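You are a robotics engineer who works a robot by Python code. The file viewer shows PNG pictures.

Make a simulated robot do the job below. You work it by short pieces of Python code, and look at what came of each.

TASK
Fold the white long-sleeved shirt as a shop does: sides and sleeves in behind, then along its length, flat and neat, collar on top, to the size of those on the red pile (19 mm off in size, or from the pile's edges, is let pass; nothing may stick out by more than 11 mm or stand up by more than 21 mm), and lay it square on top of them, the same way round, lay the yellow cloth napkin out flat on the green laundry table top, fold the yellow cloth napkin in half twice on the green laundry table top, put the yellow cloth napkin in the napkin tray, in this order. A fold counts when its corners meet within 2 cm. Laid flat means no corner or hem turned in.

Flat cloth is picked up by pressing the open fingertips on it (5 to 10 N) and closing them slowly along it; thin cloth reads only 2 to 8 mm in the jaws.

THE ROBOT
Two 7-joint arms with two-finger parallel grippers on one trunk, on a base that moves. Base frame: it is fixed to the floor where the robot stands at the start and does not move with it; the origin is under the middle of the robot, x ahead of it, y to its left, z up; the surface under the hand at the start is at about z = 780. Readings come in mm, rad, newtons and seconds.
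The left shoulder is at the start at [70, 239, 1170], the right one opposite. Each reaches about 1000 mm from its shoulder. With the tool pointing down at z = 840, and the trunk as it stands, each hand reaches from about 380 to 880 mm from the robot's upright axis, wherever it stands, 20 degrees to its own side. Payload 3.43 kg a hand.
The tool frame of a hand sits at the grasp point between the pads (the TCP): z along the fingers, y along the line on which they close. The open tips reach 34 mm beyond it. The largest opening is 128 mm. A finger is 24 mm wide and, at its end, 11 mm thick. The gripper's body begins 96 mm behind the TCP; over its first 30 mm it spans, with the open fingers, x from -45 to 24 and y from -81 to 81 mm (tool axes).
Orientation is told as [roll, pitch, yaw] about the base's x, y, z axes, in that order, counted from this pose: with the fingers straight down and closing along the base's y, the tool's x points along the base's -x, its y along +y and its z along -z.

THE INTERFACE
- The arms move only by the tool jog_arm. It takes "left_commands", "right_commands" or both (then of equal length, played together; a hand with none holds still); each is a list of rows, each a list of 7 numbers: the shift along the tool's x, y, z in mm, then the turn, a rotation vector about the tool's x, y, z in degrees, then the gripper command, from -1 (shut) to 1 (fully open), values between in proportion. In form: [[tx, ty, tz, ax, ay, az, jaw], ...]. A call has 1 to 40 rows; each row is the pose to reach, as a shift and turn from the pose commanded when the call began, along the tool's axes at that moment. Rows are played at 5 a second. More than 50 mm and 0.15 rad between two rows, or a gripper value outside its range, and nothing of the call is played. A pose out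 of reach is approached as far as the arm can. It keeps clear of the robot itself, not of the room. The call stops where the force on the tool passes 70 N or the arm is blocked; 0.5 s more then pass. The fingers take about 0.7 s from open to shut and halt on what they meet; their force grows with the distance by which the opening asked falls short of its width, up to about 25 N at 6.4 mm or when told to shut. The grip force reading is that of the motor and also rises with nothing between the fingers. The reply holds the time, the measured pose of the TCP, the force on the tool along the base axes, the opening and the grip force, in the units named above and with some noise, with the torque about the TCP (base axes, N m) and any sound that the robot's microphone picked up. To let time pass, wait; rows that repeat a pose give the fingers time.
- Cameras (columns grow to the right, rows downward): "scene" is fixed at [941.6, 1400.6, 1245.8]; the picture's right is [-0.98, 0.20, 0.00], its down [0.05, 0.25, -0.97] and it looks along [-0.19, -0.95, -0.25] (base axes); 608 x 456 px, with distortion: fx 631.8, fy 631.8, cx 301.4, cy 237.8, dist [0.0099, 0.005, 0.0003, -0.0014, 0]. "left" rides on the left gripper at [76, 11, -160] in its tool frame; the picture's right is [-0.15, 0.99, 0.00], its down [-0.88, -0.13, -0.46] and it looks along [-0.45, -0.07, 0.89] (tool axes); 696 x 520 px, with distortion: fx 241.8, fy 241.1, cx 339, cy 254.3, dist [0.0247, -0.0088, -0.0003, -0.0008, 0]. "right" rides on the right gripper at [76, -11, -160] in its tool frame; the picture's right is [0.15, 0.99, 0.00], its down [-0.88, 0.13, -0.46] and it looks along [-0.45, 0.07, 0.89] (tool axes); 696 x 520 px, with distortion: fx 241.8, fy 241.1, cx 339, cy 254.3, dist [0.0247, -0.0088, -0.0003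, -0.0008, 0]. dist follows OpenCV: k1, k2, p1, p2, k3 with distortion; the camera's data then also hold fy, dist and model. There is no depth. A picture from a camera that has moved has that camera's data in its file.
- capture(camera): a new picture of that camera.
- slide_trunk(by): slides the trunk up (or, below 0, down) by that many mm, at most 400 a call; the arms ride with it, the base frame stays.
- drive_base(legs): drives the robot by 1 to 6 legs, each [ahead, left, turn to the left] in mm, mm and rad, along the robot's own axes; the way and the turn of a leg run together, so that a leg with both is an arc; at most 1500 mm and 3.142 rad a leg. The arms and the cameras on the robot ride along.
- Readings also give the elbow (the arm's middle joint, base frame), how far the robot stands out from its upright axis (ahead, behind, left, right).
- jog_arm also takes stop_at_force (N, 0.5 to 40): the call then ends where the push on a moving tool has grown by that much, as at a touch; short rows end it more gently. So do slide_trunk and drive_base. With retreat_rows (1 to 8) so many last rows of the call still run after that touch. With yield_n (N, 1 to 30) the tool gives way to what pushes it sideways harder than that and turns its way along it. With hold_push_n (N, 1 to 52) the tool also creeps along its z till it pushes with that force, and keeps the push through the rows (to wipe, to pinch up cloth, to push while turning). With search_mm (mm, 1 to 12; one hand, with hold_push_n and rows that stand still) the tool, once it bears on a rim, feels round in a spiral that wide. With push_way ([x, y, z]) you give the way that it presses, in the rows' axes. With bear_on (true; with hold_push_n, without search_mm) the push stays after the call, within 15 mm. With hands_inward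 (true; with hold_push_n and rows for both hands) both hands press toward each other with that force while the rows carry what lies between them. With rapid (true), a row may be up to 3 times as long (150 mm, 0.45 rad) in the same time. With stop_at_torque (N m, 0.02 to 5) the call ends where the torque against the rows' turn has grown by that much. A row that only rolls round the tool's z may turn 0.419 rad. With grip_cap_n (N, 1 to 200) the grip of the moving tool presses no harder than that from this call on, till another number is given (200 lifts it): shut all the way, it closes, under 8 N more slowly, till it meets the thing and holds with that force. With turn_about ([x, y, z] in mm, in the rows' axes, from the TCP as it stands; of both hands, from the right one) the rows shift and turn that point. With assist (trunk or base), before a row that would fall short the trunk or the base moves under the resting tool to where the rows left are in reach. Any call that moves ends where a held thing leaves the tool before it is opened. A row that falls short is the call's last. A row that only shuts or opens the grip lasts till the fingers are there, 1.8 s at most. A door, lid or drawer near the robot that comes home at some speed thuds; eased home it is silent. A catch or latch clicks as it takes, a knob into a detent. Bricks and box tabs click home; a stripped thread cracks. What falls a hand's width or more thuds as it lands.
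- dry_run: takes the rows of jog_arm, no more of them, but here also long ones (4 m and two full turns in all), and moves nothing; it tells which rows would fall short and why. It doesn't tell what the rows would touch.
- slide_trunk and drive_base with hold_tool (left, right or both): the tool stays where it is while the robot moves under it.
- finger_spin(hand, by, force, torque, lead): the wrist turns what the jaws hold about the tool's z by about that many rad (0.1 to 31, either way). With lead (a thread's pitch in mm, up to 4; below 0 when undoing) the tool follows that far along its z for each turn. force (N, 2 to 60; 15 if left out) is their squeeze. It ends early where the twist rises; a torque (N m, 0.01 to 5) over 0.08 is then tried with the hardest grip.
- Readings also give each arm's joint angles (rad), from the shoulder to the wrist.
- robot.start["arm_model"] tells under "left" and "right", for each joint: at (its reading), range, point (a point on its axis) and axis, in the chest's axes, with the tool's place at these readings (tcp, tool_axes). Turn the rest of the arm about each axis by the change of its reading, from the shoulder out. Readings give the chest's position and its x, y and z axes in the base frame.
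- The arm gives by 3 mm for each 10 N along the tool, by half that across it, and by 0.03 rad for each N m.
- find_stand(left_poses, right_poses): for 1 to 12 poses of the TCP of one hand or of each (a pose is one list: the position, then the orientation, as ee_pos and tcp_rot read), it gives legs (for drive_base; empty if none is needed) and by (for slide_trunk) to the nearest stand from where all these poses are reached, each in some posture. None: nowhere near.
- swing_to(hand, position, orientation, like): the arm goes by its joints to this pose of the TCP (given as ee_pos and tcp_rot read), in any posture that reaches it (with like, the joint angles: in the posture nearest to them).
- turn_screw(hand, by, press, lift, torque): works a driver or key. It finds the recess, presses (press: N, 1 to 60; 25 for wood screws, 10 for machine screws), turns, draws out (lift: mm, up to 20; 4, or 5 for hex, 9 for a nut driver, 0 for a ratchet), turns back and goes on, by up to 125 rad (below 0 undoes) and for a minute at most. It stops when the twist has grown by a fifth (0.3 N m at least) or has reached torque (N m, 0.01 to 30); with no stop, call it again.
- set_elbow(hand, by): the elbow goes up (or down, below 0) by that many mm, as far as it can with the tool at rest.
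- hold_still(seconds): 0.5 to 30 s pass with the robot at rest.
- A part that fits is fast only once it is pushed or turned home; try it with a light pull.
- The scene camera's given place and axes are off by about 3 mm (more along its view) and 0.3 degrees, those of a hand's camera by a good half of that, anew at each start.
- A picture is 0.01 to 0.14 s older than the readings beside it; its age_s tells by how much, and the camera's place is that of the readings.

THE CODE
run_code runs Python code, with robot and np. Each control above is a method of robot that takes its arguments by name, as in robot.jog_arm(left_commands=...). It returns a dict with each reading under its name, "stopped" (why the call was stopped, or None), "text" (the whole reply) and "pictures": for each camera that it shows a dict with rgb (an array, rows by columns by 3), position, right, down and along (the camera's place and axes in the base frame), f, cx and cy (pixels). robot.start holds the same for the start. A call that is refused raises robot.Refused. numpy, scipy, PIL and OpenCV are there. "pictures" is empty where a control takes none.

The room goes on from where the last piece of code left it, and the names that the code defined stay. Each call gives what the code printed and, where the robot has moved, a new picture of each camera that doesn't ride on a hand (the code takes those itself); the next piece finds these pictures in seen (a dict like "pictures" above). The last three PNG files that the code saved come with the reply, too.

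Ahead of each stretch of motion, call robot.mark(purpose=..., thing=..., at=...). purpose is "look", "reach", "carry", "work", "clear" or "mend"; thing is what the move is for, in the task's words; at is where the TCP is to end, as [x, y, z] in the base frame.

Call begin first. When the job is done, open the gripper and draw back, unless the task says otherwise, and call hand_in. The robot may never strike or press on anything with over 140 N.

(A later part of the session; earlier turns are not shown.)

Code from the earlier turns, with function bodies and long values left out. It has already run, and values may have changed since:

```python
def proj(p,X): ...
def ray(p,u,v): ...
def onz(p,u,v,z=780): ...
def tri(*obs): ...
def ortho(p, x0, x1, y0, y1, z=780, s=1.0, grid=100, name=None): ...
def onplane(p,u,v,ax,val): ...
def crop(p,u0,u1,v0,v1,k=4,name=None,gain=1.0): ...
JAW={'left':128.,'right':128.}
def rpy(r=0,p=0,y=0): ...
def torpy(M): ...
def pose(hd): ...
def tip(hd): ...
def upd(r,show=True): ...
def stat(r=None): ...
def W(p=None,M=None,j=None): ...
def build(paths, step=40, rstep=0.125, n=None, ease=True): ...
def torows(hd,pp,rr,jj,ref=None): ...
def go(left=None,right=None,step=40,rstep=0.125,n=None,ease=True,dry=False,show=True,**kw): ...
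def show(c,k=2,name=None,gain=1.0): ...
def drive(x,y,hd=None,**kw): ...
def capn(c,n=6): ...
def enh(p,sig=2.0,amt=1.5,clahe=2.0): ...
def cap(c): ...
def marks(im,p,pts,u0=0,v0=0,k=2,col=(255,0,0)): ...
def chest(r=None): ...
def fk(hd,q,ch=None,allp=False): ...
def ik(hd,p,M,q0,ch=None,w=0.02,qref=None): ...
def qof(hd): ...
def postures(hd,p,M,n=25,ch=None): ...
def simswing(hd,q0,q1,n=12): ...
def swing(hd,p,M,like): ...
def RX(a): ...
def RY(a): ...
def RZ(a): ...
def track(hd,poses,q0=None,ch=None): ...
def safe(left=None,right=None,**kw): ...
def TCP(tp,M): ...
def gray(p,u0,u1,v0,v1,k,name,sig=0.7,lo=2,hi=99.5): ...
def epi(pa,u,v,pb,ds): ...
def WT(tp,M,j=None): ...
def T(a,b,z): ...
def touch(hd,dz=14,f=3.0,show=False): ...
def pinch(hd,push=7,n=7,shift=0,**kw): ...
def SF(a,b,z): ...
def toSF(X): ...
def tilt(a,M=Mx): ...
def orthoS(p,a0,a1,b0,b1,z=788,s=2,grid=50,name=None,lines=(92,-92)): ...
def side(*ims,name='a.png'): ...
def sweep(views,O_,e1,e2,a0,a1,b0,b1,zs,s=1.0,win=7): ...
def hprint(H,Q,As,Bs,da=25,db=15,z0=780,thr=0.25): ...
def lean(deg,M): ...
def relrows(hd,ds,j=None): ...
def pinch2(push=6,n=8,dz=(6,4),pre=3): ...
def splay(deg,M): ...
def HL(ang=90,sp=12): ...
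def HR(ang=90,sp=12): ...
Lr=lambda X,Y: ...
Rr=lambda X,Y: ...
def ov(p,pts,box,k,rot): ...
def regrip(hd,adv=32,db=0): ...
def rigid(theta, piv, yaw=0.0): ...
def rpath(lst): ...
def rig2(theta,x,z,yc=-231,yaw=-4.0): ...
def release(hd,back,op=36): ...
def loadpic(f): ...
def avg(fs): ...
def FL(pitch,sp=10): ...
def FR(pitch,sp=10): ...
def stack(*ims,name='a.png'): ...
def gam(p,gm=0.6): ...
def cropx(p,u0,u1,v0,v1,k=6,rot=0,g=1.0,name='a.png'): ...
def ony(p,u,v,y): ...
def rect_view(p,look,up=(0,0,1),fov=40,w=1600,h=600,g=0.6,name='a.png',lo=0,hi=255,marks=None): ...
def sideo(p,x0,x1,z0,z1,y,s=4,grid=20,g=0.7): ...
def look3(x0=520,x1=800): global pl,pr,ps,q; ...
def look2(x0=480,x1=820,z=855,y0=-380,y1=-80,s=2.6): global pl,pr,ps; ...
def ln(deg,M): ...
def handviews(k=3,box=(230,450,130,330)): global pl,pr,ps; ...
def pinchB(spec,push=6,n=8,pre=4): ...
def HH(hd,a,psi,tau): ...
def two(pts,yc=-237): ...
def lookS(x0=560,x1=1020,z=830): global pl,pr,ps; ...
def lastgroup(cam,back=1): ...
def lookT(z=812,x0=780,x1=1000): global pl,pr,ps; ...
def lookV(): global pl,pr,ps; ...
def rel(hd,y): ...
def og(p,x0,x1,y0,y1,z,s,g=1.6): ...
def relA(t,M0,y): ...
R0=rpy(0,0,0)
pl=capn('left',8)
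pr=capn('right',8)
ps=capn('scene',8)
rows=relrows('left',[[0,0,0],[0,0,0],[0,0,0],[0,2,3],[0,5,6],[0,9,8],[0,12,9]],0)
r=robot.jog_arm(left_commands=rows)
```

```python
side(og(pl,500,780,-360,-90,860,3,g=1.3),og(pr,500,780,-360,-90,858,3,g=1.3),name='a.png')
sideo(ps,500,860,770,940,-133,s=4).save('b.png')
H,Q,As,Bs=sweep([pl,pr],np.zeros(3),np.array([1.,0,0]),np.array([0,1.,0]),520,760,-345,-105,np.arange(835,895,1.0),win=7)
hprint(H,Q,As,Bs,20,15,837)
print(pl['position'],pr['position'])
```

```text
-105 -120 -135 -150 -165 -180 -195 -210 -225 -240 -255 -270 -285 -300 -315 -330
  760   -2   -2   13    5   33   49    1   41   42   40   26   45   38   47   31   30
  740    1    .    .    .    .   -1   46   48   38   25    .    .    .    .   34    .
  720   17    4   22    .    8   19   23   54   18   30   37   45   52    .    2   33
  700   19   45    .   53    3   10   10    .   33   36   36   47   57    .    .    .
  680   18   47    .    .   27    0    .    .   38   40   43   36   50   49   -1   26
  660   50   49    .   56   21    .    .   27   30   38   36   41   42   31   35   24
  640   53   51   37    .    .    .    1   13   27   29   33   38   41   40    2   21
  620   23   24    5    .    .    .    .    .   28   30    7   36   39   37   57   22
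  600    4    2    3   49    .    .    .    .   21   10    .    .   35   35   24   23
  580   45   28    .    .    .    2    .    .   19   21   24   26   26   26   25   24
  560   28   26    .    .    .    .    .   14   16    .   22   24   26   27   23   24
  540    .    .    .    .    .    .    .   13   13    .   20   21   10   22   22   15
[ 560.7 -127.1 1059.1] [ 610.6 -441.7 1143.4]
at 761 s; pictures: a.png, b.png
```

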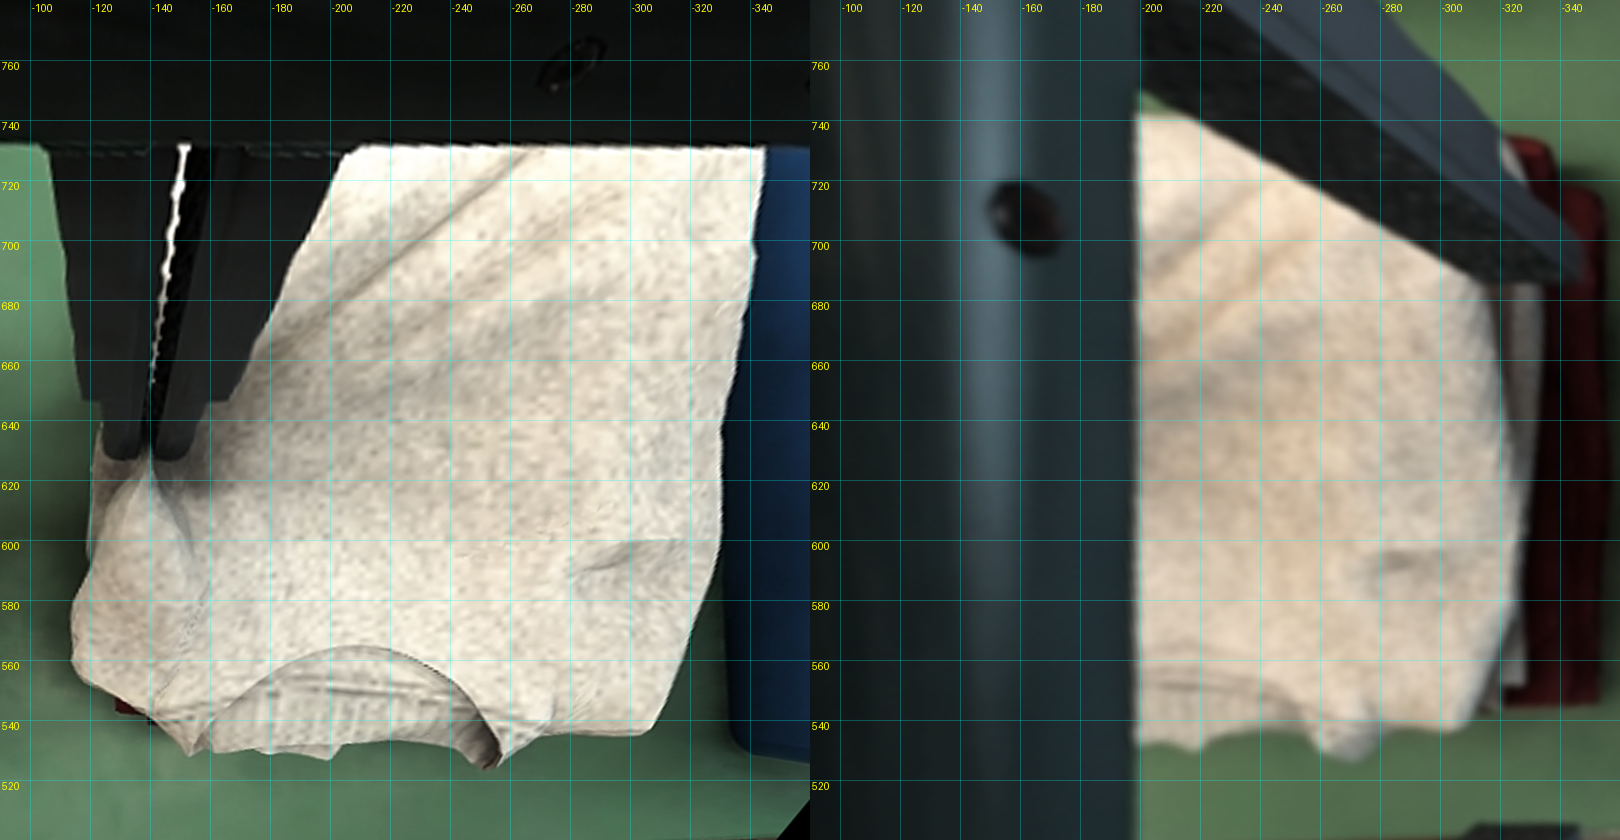

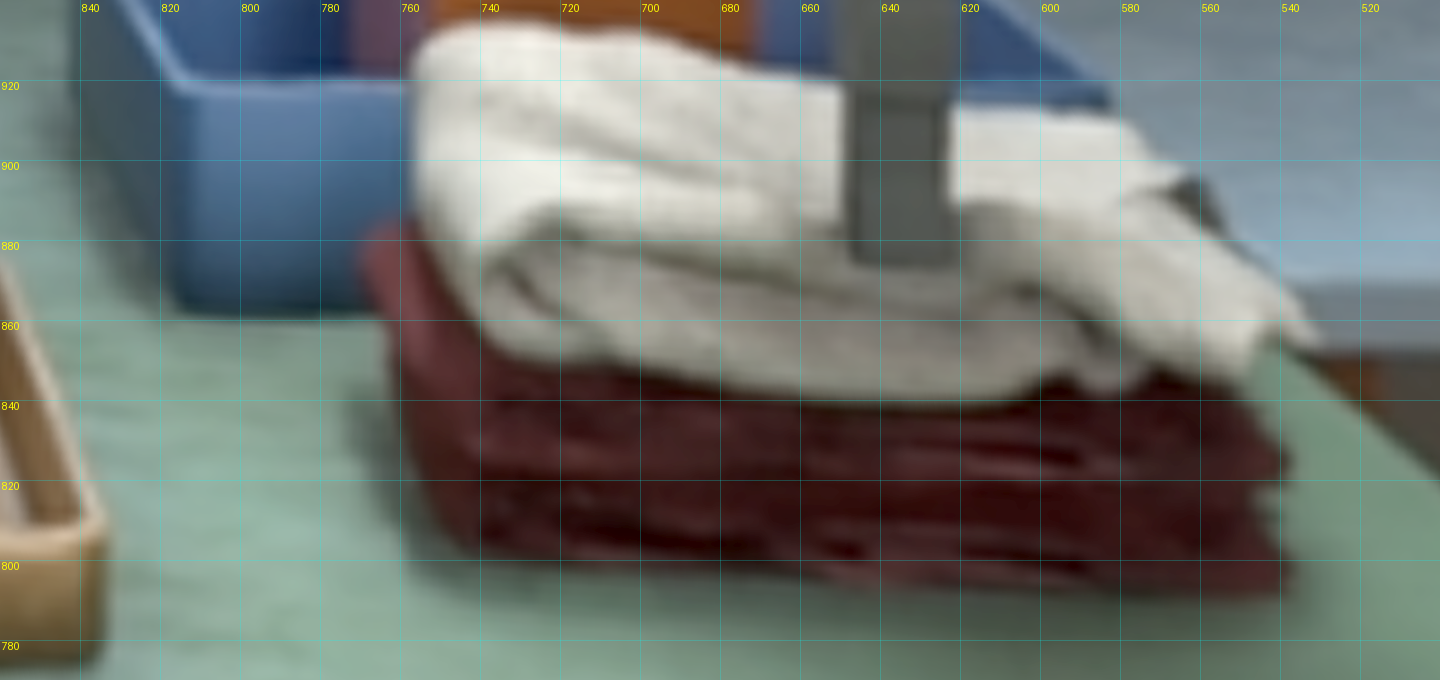

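```python
robot.mark(purpose='mend',thing='white shirt',at=[637,-155,894])
rows=relrows('left',[[0,-3,-1],[0.5,-7,-2],[1,-11,-3],[1.5,-15,-3]],0)
r=robot.jog_arm(left_commands=rows); upd(r)
handviews(k=4)
side(og(pl,500,780,-360,-90,860,3,g=1.3),og(pr,500,780,-360,-90,858,3,g=1.3),name='a.png')
sideo(ps,500,860,770,940,-133,s=4).save('b.png')
```

```text
t 762.5 stopped: None base [14.2, -178.6, 0.002] chestz 1291.5
  left [636.6, -154.3, 895.0] [0.0, -0.1, -0.3] F [-0.4, -0.1, -0.3] open 3.3 gf 23.0 elb [460.6, 138.2, 1107.3]
  right [600.4, -366.4, 986.2] [-0.3, -0.1, 89.8] F [-0.8, 0.8, 0.0] open 120.8 gf 0.2 elb [424.3, -653.4, 1190.7]
  > left joints allow a turn about the tool's z of: [4.189, -2.094]
at 762 s; pictures: scene, c.png, a.png, b.png
```

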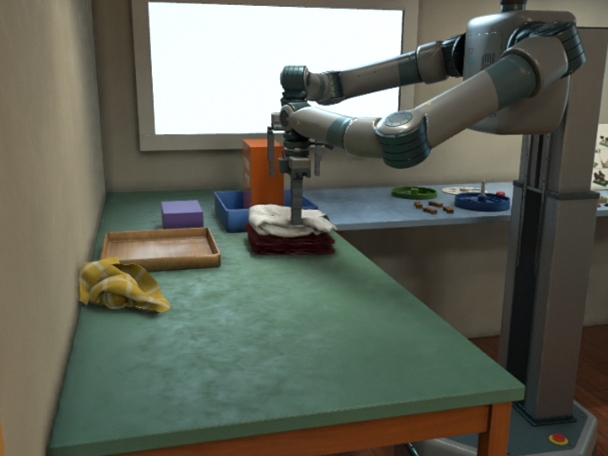

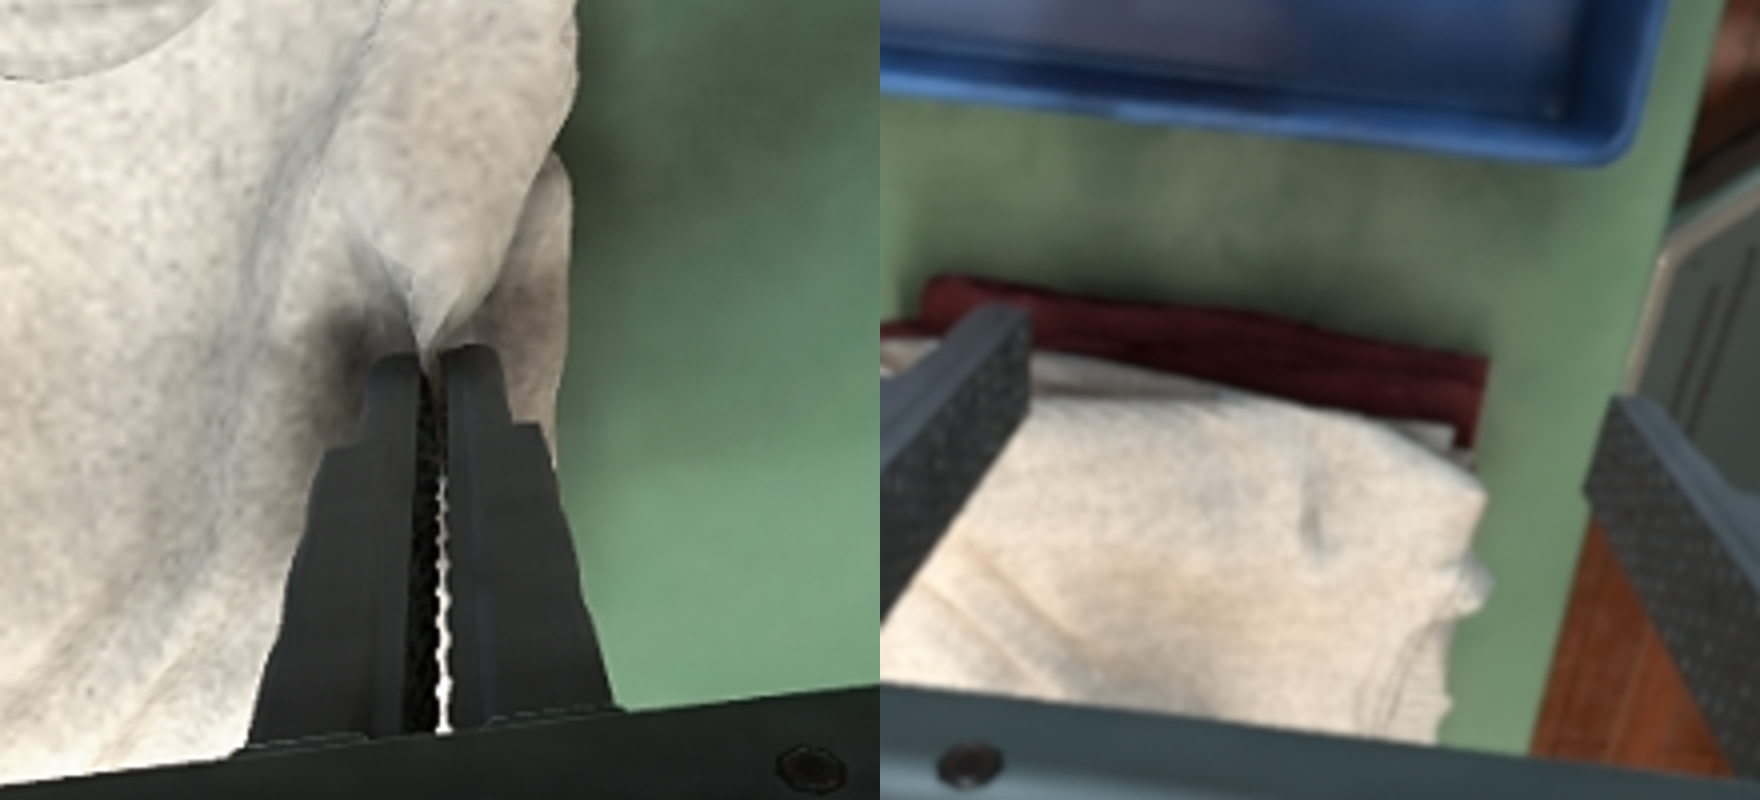

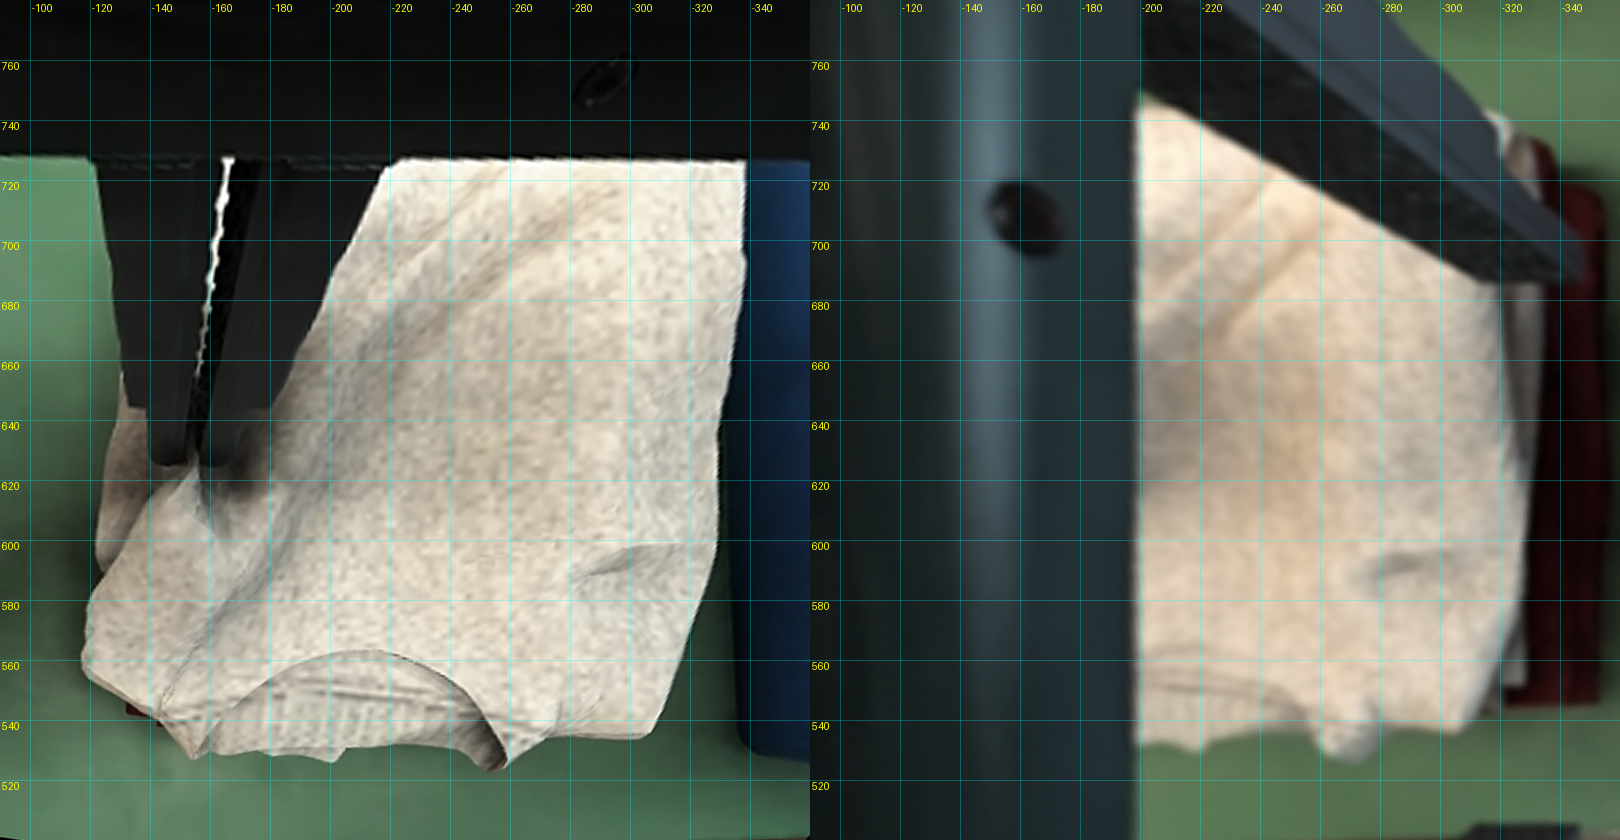

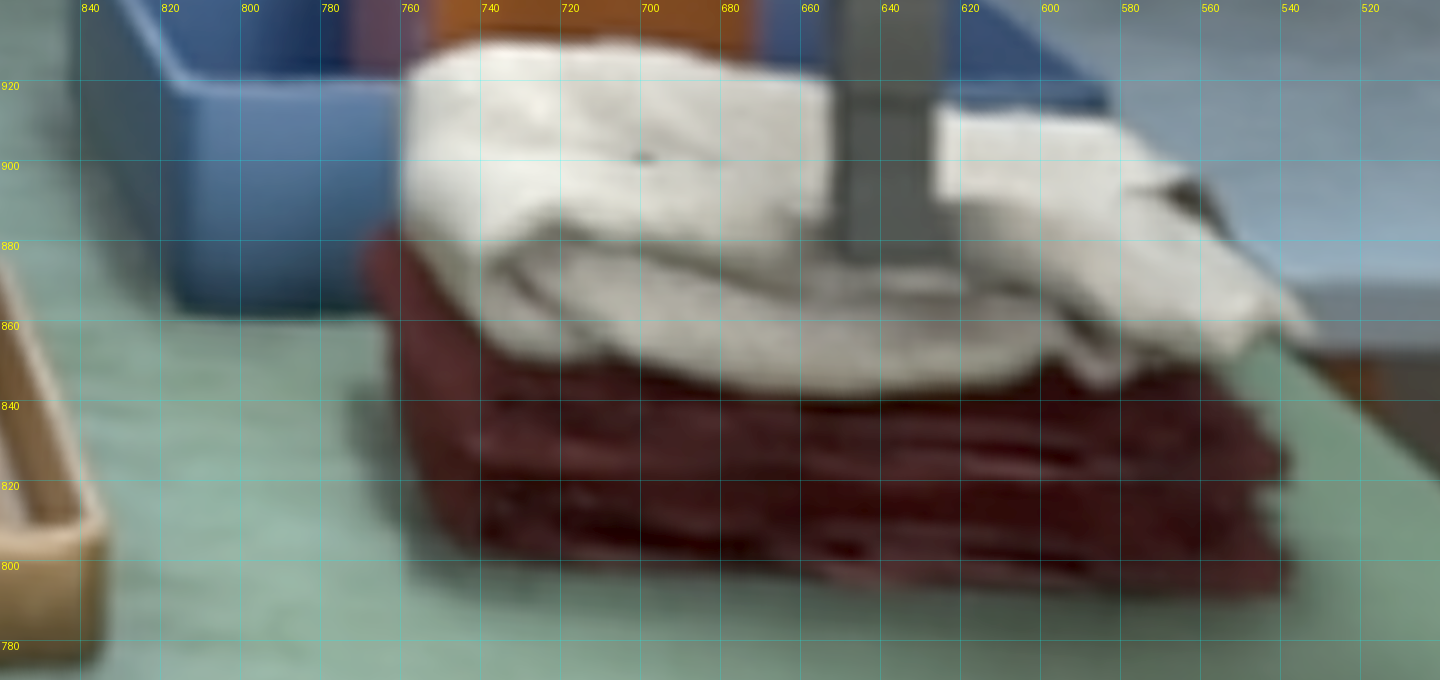

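```python
robot.mark(purpose='mend',thing='white shirt',at=[623,-298,893])
Mr=HH('right',0,0,8)
print(Mr[:,2])
r=safe(right=[WT([612,-325,915],Mr,82),WT([623,-297,884],Mr,80)],step=25)
handviews(k=4)
```

```text
[ 0.          0.1391731  -0.99026807]
dry 5 every row is in reach
t 764.2 stopped: None base [14.2, -178.6, 0.002] chestz 1291.5
  left [636.9, -154.6, 895.0] [0.0, -0.2, -0.3] F [-0.6, 0.1, 0.4] open 3.3 gf 22.8 elb [460.6, 138.2, 1107.3]
  right [623.5, -302.8, 914.6] [0.6, -7.6, 90.3] F [0.2, -0.4, -0.5] open 80.2 gf 0.1 elb [433.5, -615.6, 1145.4]
  > right joints allow a turn about the tool's z of: [3.665, -2.443]
at 764 s; pictures: scene, c.png
```

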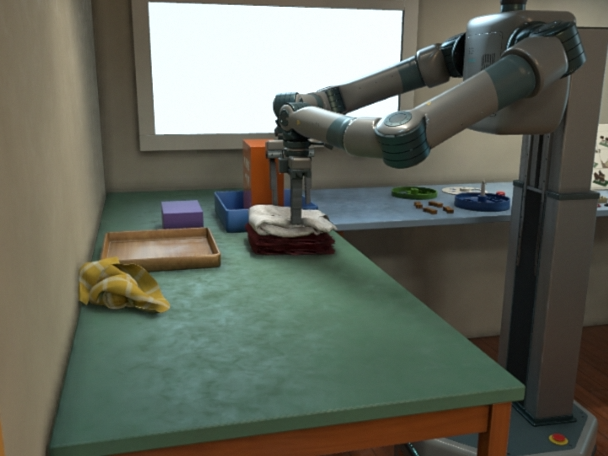

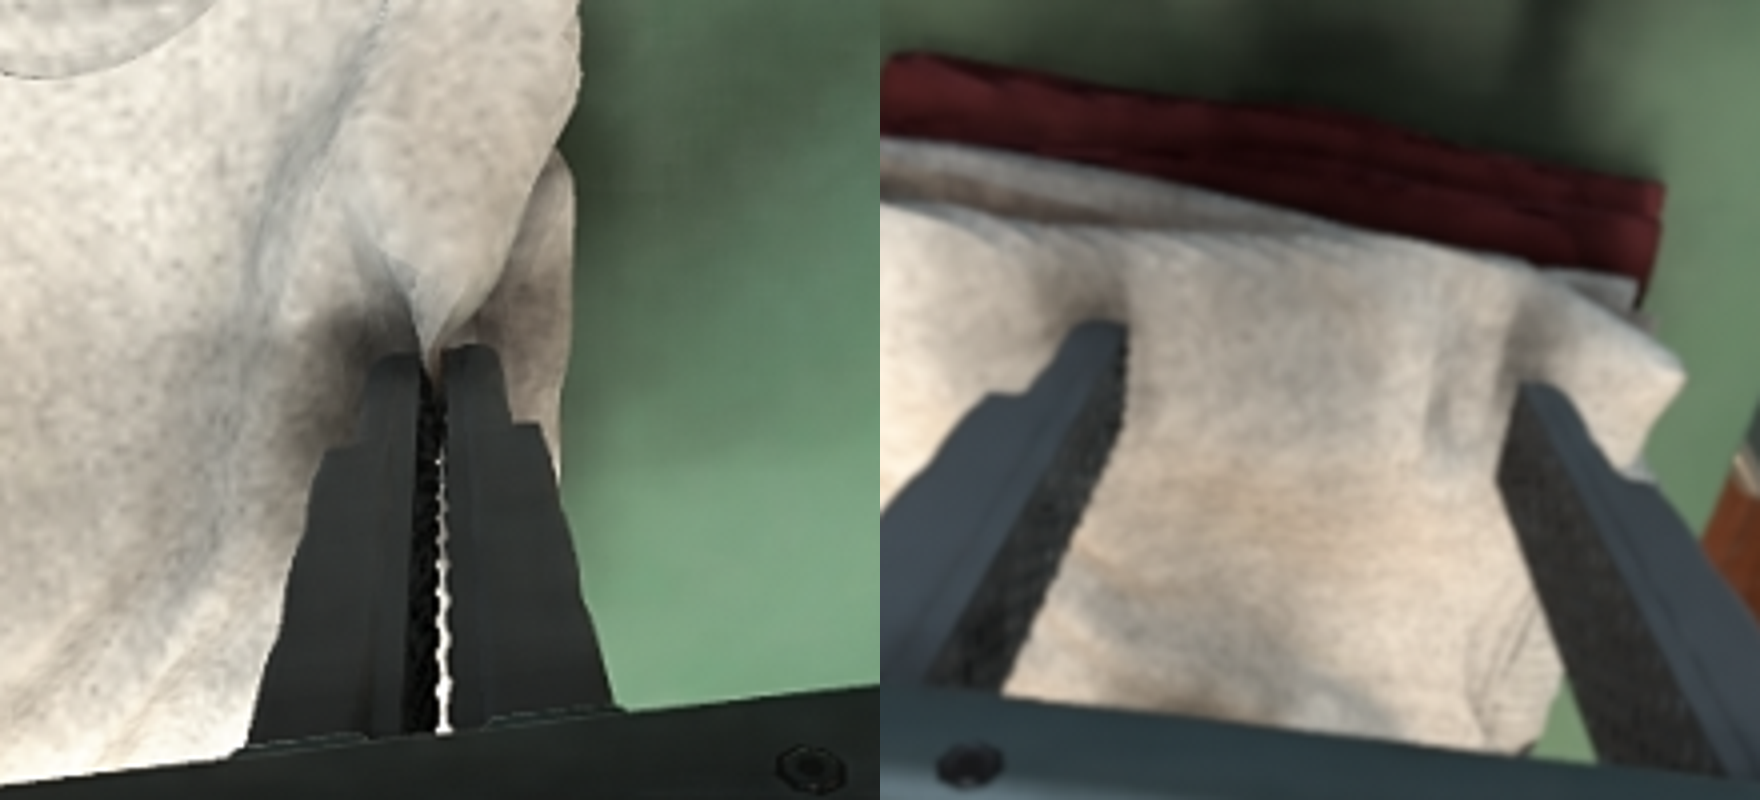

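```python
robot.mark(purpose='mend',thing='white shirt',at=[623,-309,889])
rows=relrows('right',[[0,0,-6],[0,0,-12],[0,0,-18],[0,0,-23],[0,0,-26]],80)
r=robot.jog_arm(right_commands=rows,stop_at_force=2.5); upd(r); print(tip('right'))
rows=relrows('right',[[0,-3,0],[0,-6,0],[0,-9,0]],80)
r=robot.jog_arm(right_commands=rows); upd(r); print(tip('right'))
handviews(k=4)
side(og(pl,500,780,-360,-90,860,3,g=1.3),og(pr,500,780,-360,-90,858,3,g=1.3),name='a.png')
```

```text
t 765.9 stopped: None base [14.2, -178.6, 0.002] chestz 1289.8
  left [636.8, -154.5, 895.1] [0.0, -0.2, -0.3] F [0.2, 0.0, -0.3] open 3.3 gf 23.2 elb [460.6, 138.2, 1107.3]
  right [623.6, -300.2, 891.3] [0.5, -7.6, 90.3] F [-0.3, 0.4, 2.7] open 80.2 gf 0.1 elb [428.8, -611.4, 1133.6]
  > right joints allow a turn about the tool's z of: [3.84, -2.443]
[ 623.3 -295.7  857.6]
t 767.1 stopped: None base [14.2, -178.6, 0.002] chestz 1289.8
  left [636.7, -154.6, 895.1] [0.0, -0.2, -0.3] F [0.8, 0.2, 0.5] open 3.3 gf 22.6 elb [460.6, 138.2, 1107.3]
  right [622.6, -310.4, 890.8] [0.5, -7.7, 90.3] F [0.2, 0.7, 1.4] open 80.5 gf 0.6 elb [428.8, -617.8, 1134.1]
  > right joints allow a turn about the tool's z of: [3.84, -2.443]
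[ 622.3 -305.8  857.1]
at 768 s; pictures: scene, c.png, a.png
```

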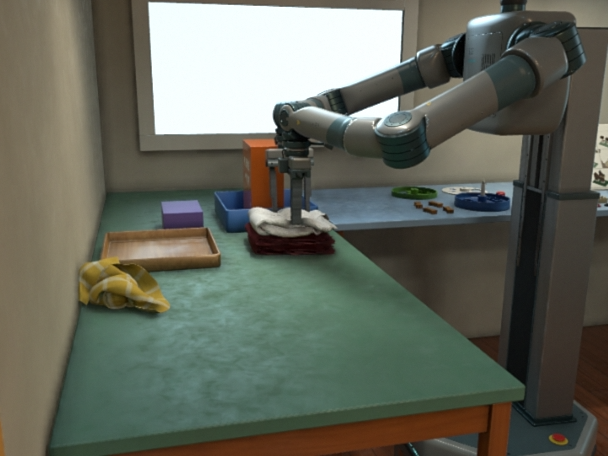

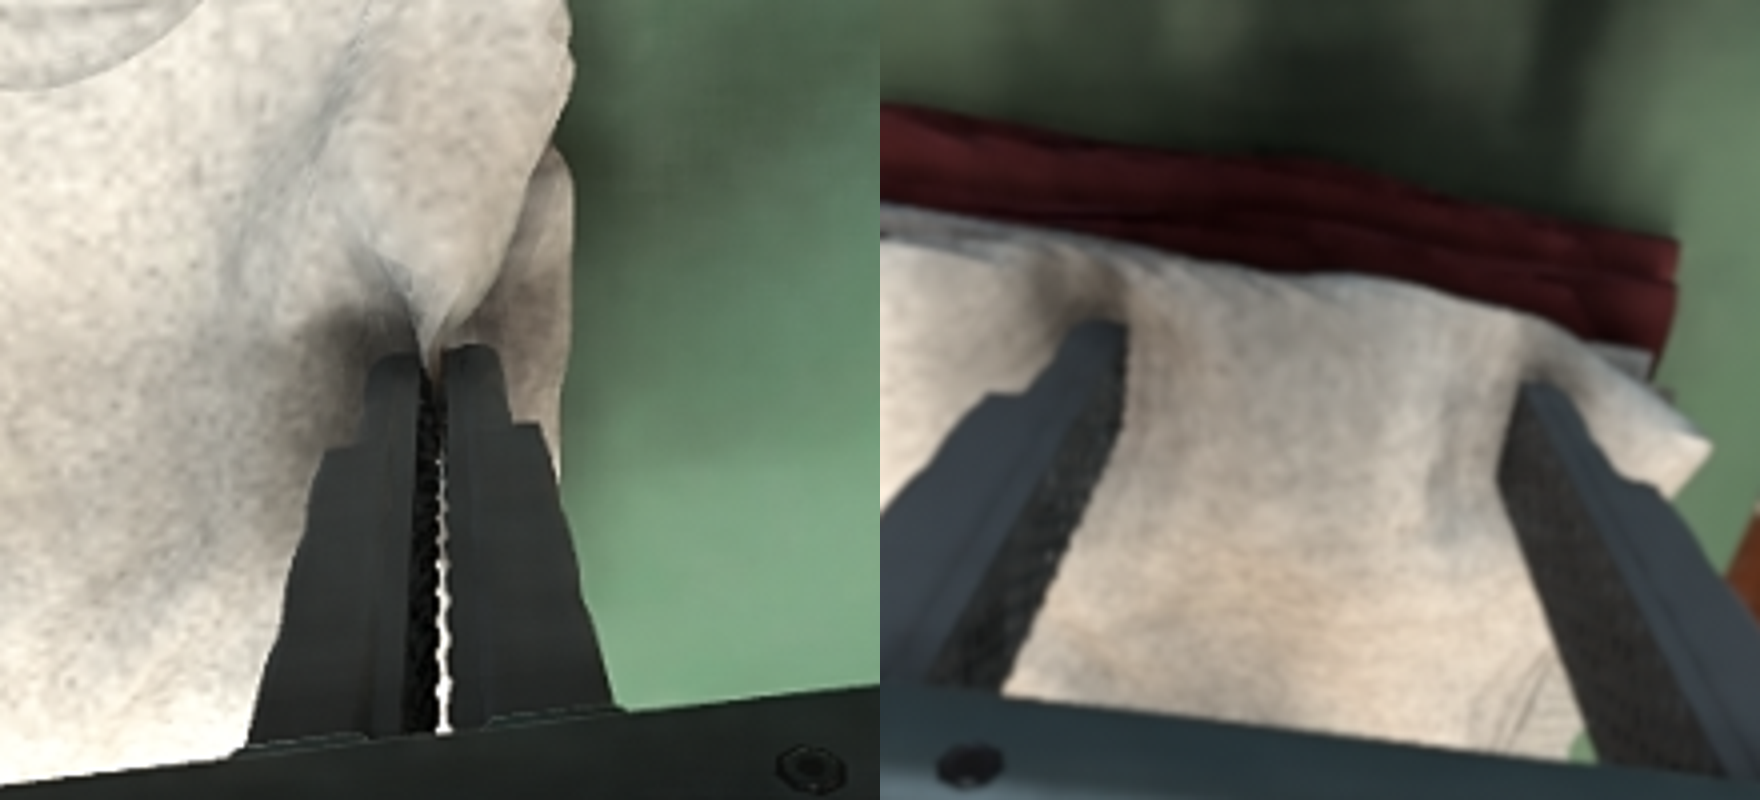

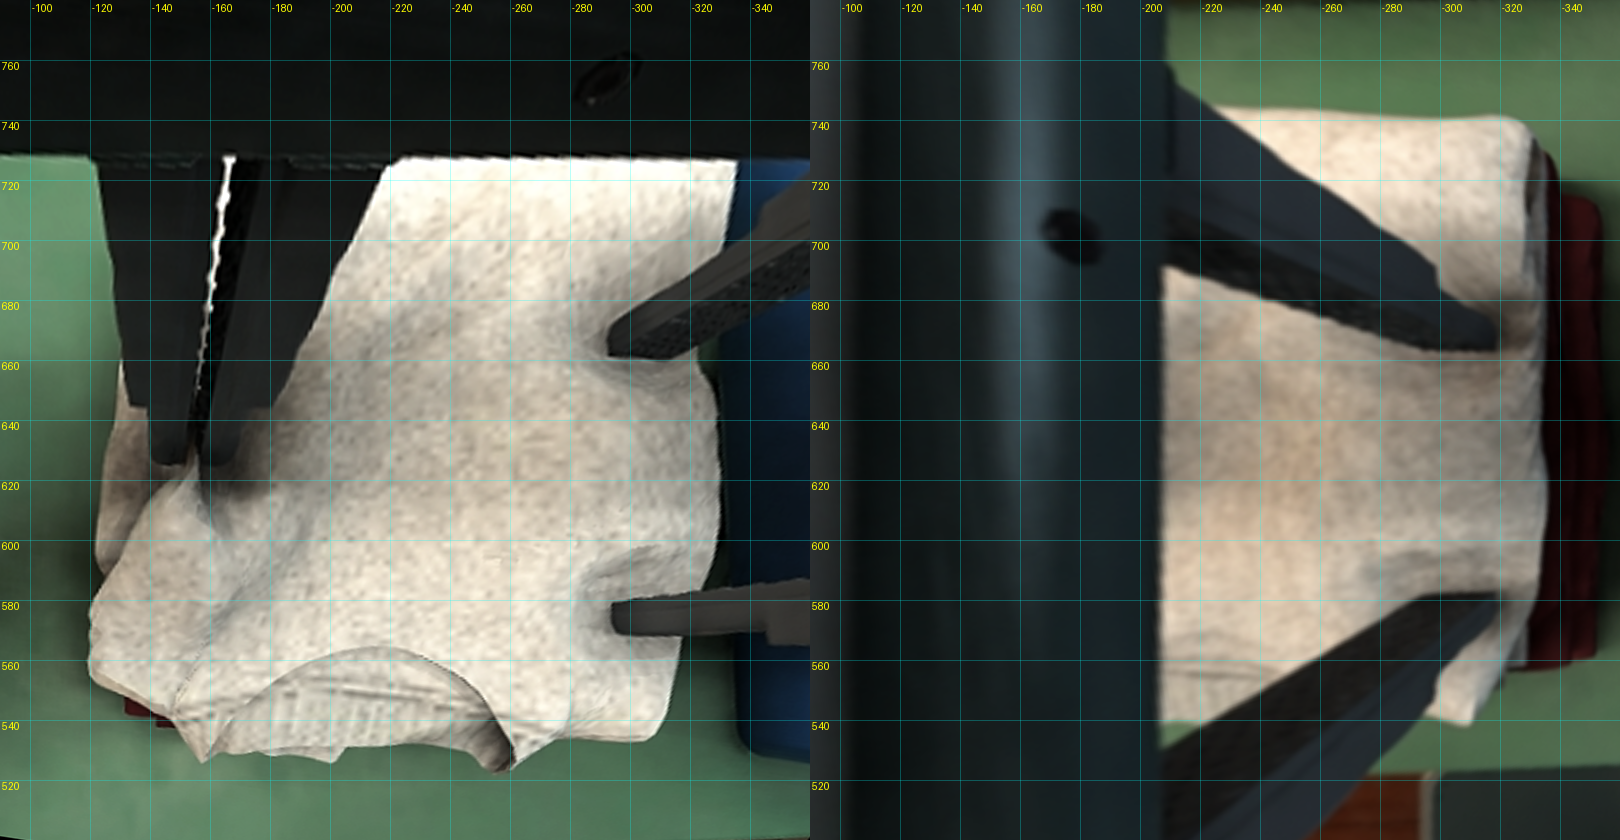

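```python
robot.mark(purpose='clear',thing='white shirt',at=[630,-135,950])
rows=relrows('left',[[0,3,1],[0,8,3],[0,12,6],[0,15,11],[0,18,18],[0,20,28]],24)
for k,j in enumerate([8,16,22,24,24,24]): rows[k][6]=j/64-1
r=robot.jog_arm(left_commands=rows); JAW['left']=24.; upd(r)
r=go(left=[WT([628,-122,905],R0,24),WT([625,-112,925],R0,24)],right=[WT([622,-306,885],Mr,80),WT([622,-315,925],Mr,100)],step=15)
handviews(k=4)
side(og(pl,500,780,-360,-90,860,3,g=1.3),og(pr,500,780,-360,-90,860,3,g=1.3),name='a.png')
sideo(ps,500,860,770,940,-133,s=4).save('b.png')
```

```text
t 769.5 stopped: None base [14.2, -178.6, 0.002] chestz 1289.8
  left [635.9, -134.6, 923.0] [0.0, -0.1, -0.3] F [-1.0, -1.1, -0.3] open 24.2 gf 0.1 elb [462.9, 156.1, 1118.2]
  right [622.5, -310.3, 890.8] [0.6, -7.8, 90.5] F [0.5, 0.0, 1.1] open 80.5 gf 0.6 elb [428.8, -617.8, 1134.1]
  > left joints allow a turn about the tool's z of: [4.189, -2.094]
t 771.8 stopped: None base [14.2, -178.6, 0.002] chestz 1289.3
  left [623.3, -114.9, 958.7] [0.2, 0.1, 0.2] F [-0.6, 0.3, 0.2] open 24.2 gf 0.1 elb [465.3, 181.1, 1140.4]
  right [623.1, -320.3, 959.1] [-0.2, -8.3, 89.9] F [0.5, 0.7, 0.3] open 105.6 gf 0.1 elb [432.8, -632.3, 1165.1]
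  > left joints allow a turn about the tool's z of: [4.189, -1.92]
  > right joints allow a turn about the tool's z of: [3.665, -2.443]
at 772 s; pictures: scene, c.png, a.png, b.png
```

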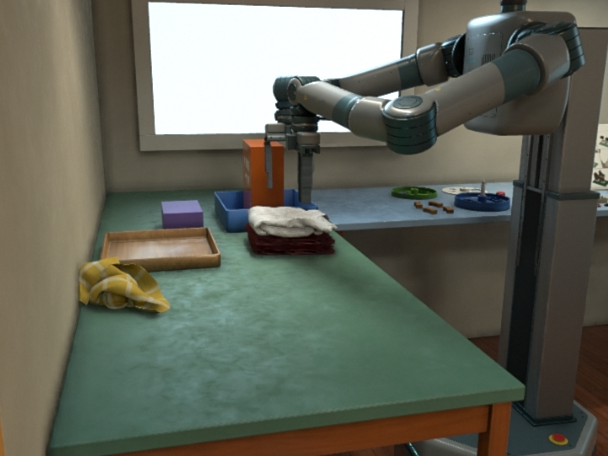

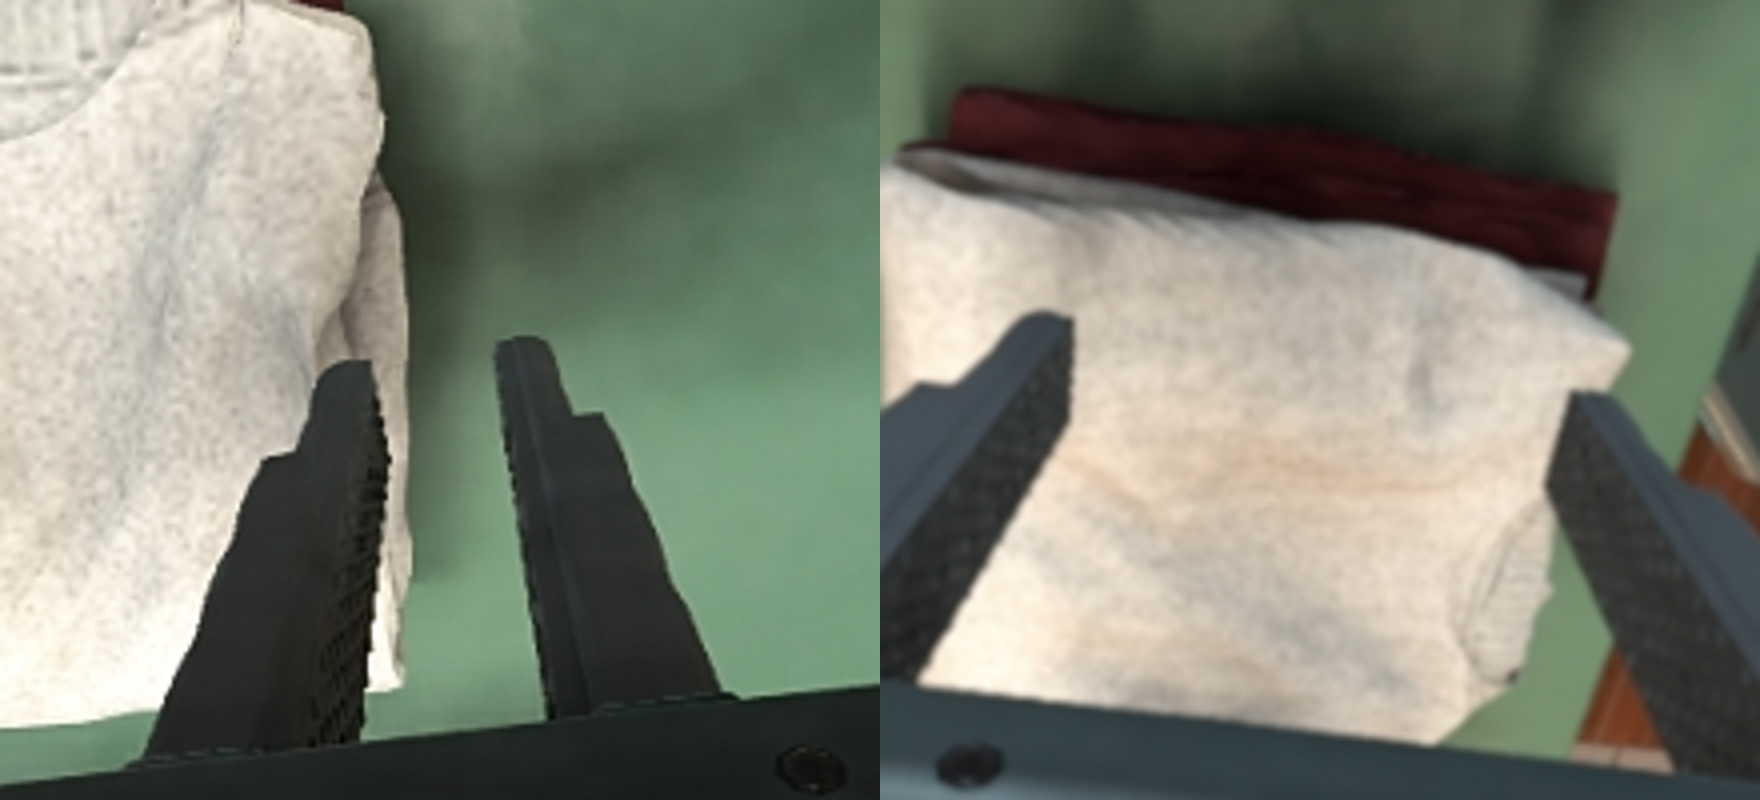

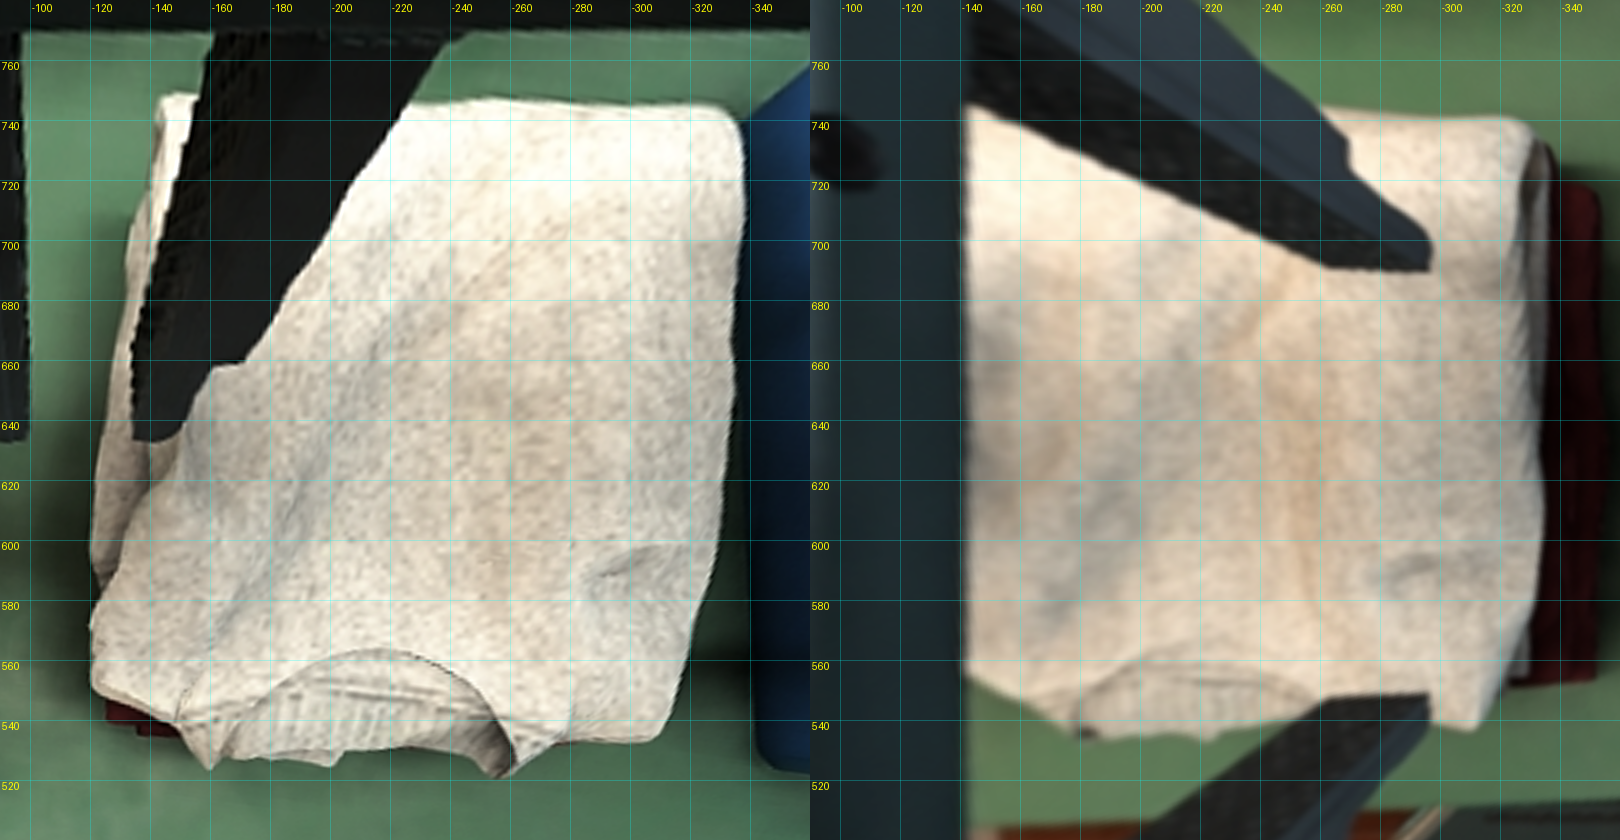

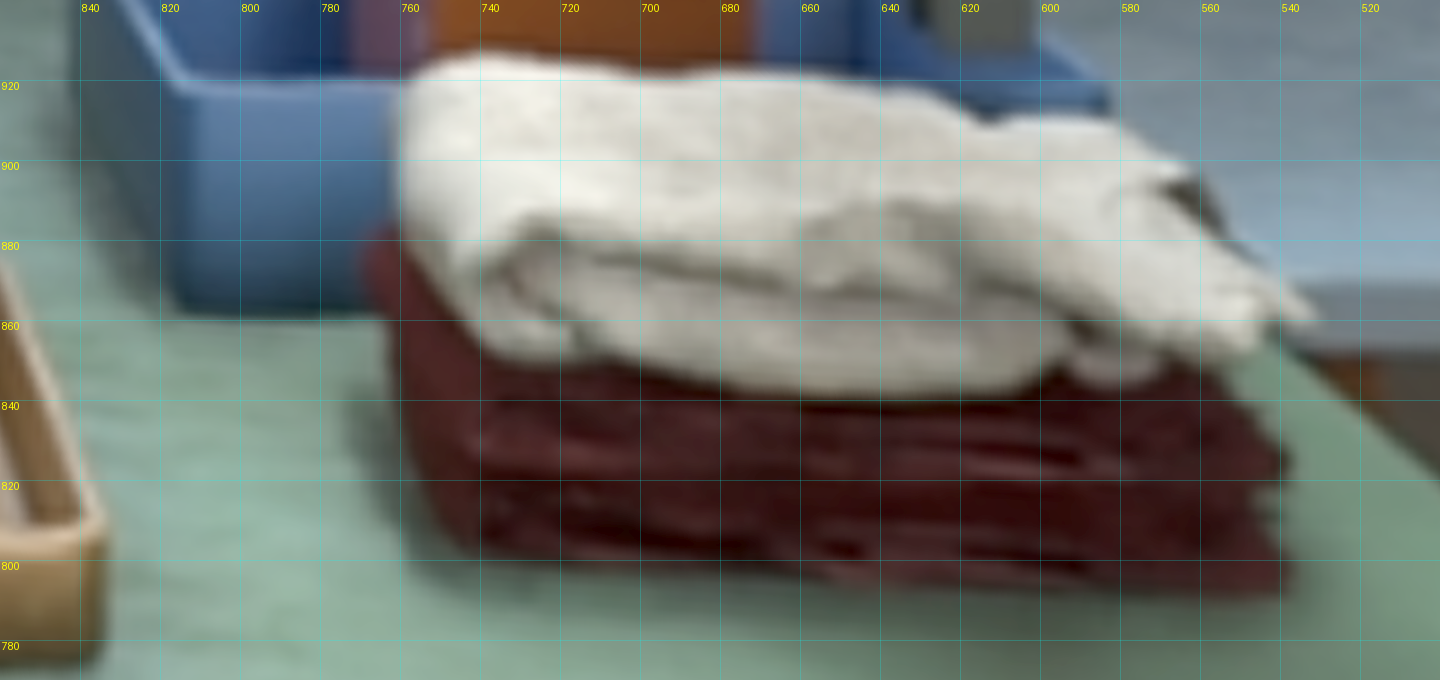

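```python
robot.mark(purpose='mend',thing='white shirt',at=[637,-150,892])
r=go(left=[WT([633,-150,910],R0,6),WT([637,-162,886],R0,0)],step=22)
print(tip('left'))
rows=relrows('left',[[0,1,-6],[0,3,-12],[0,6,-18],[0,9,-23],[0,12,-26]],0)
r=robot.jog_arm(left_commands=rows,stop_at_force=3); upd(r); print(tip('left'))
handviews(k=4)
side(og(pl,500,780,-360,-90,860,3,g=1.3),og(pr,500,780,-360,-90,860,3,g=1.3),name='a.png')
sideo(ps,500,860,770,940,-133,s=4).save('b.png')
```

```text
t 773.3 stopped: None base [14.2, -178.6, 0.002] chestz 1289.3
  left [640.5, -160.5, 920.5] [0.1, -0.2, 0.2] F [0.5, -0.1, 0.1] open 0.2 gf 17.4 elb [470.3, 135.7, 1126.9]
  right [623.2, -320.7, 959.1] [-0.2, -8.3, 90.0] F [0.3, 0.6, -0.5] open 99.9 gf 0.1 elb [432.8, -632.3, 1165.1]
  > left joints allow a turn about the tool's z of: [4.189, -2.094]
[ 640.6 -160.4  886.5]
t 775.0 stopped: None base [14.2, -178.6, 0.002] chestz 1289.3
  left [638.9, -148.4, 895.6] [0.1, -0.2, 0.2] F [0.6, -1.0, -0.4] open 0.2 gf 17.7 elb [462.7, 144.6, 1113.6]
  right [623.2, -320.7, 959.1] [-0.2, -8.3, 90.0] F [-0.6, -0.6, 0.6] open 99.9 gf 0.1 elb [432.8, -632.3, 1165.1]
  > left joints allow a turn about the tool's z of: [4.189, -2.094]
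[ 639.  -148.4  861.6]
at 775 s; pictures: scene, c.png, a.png, b.png
```

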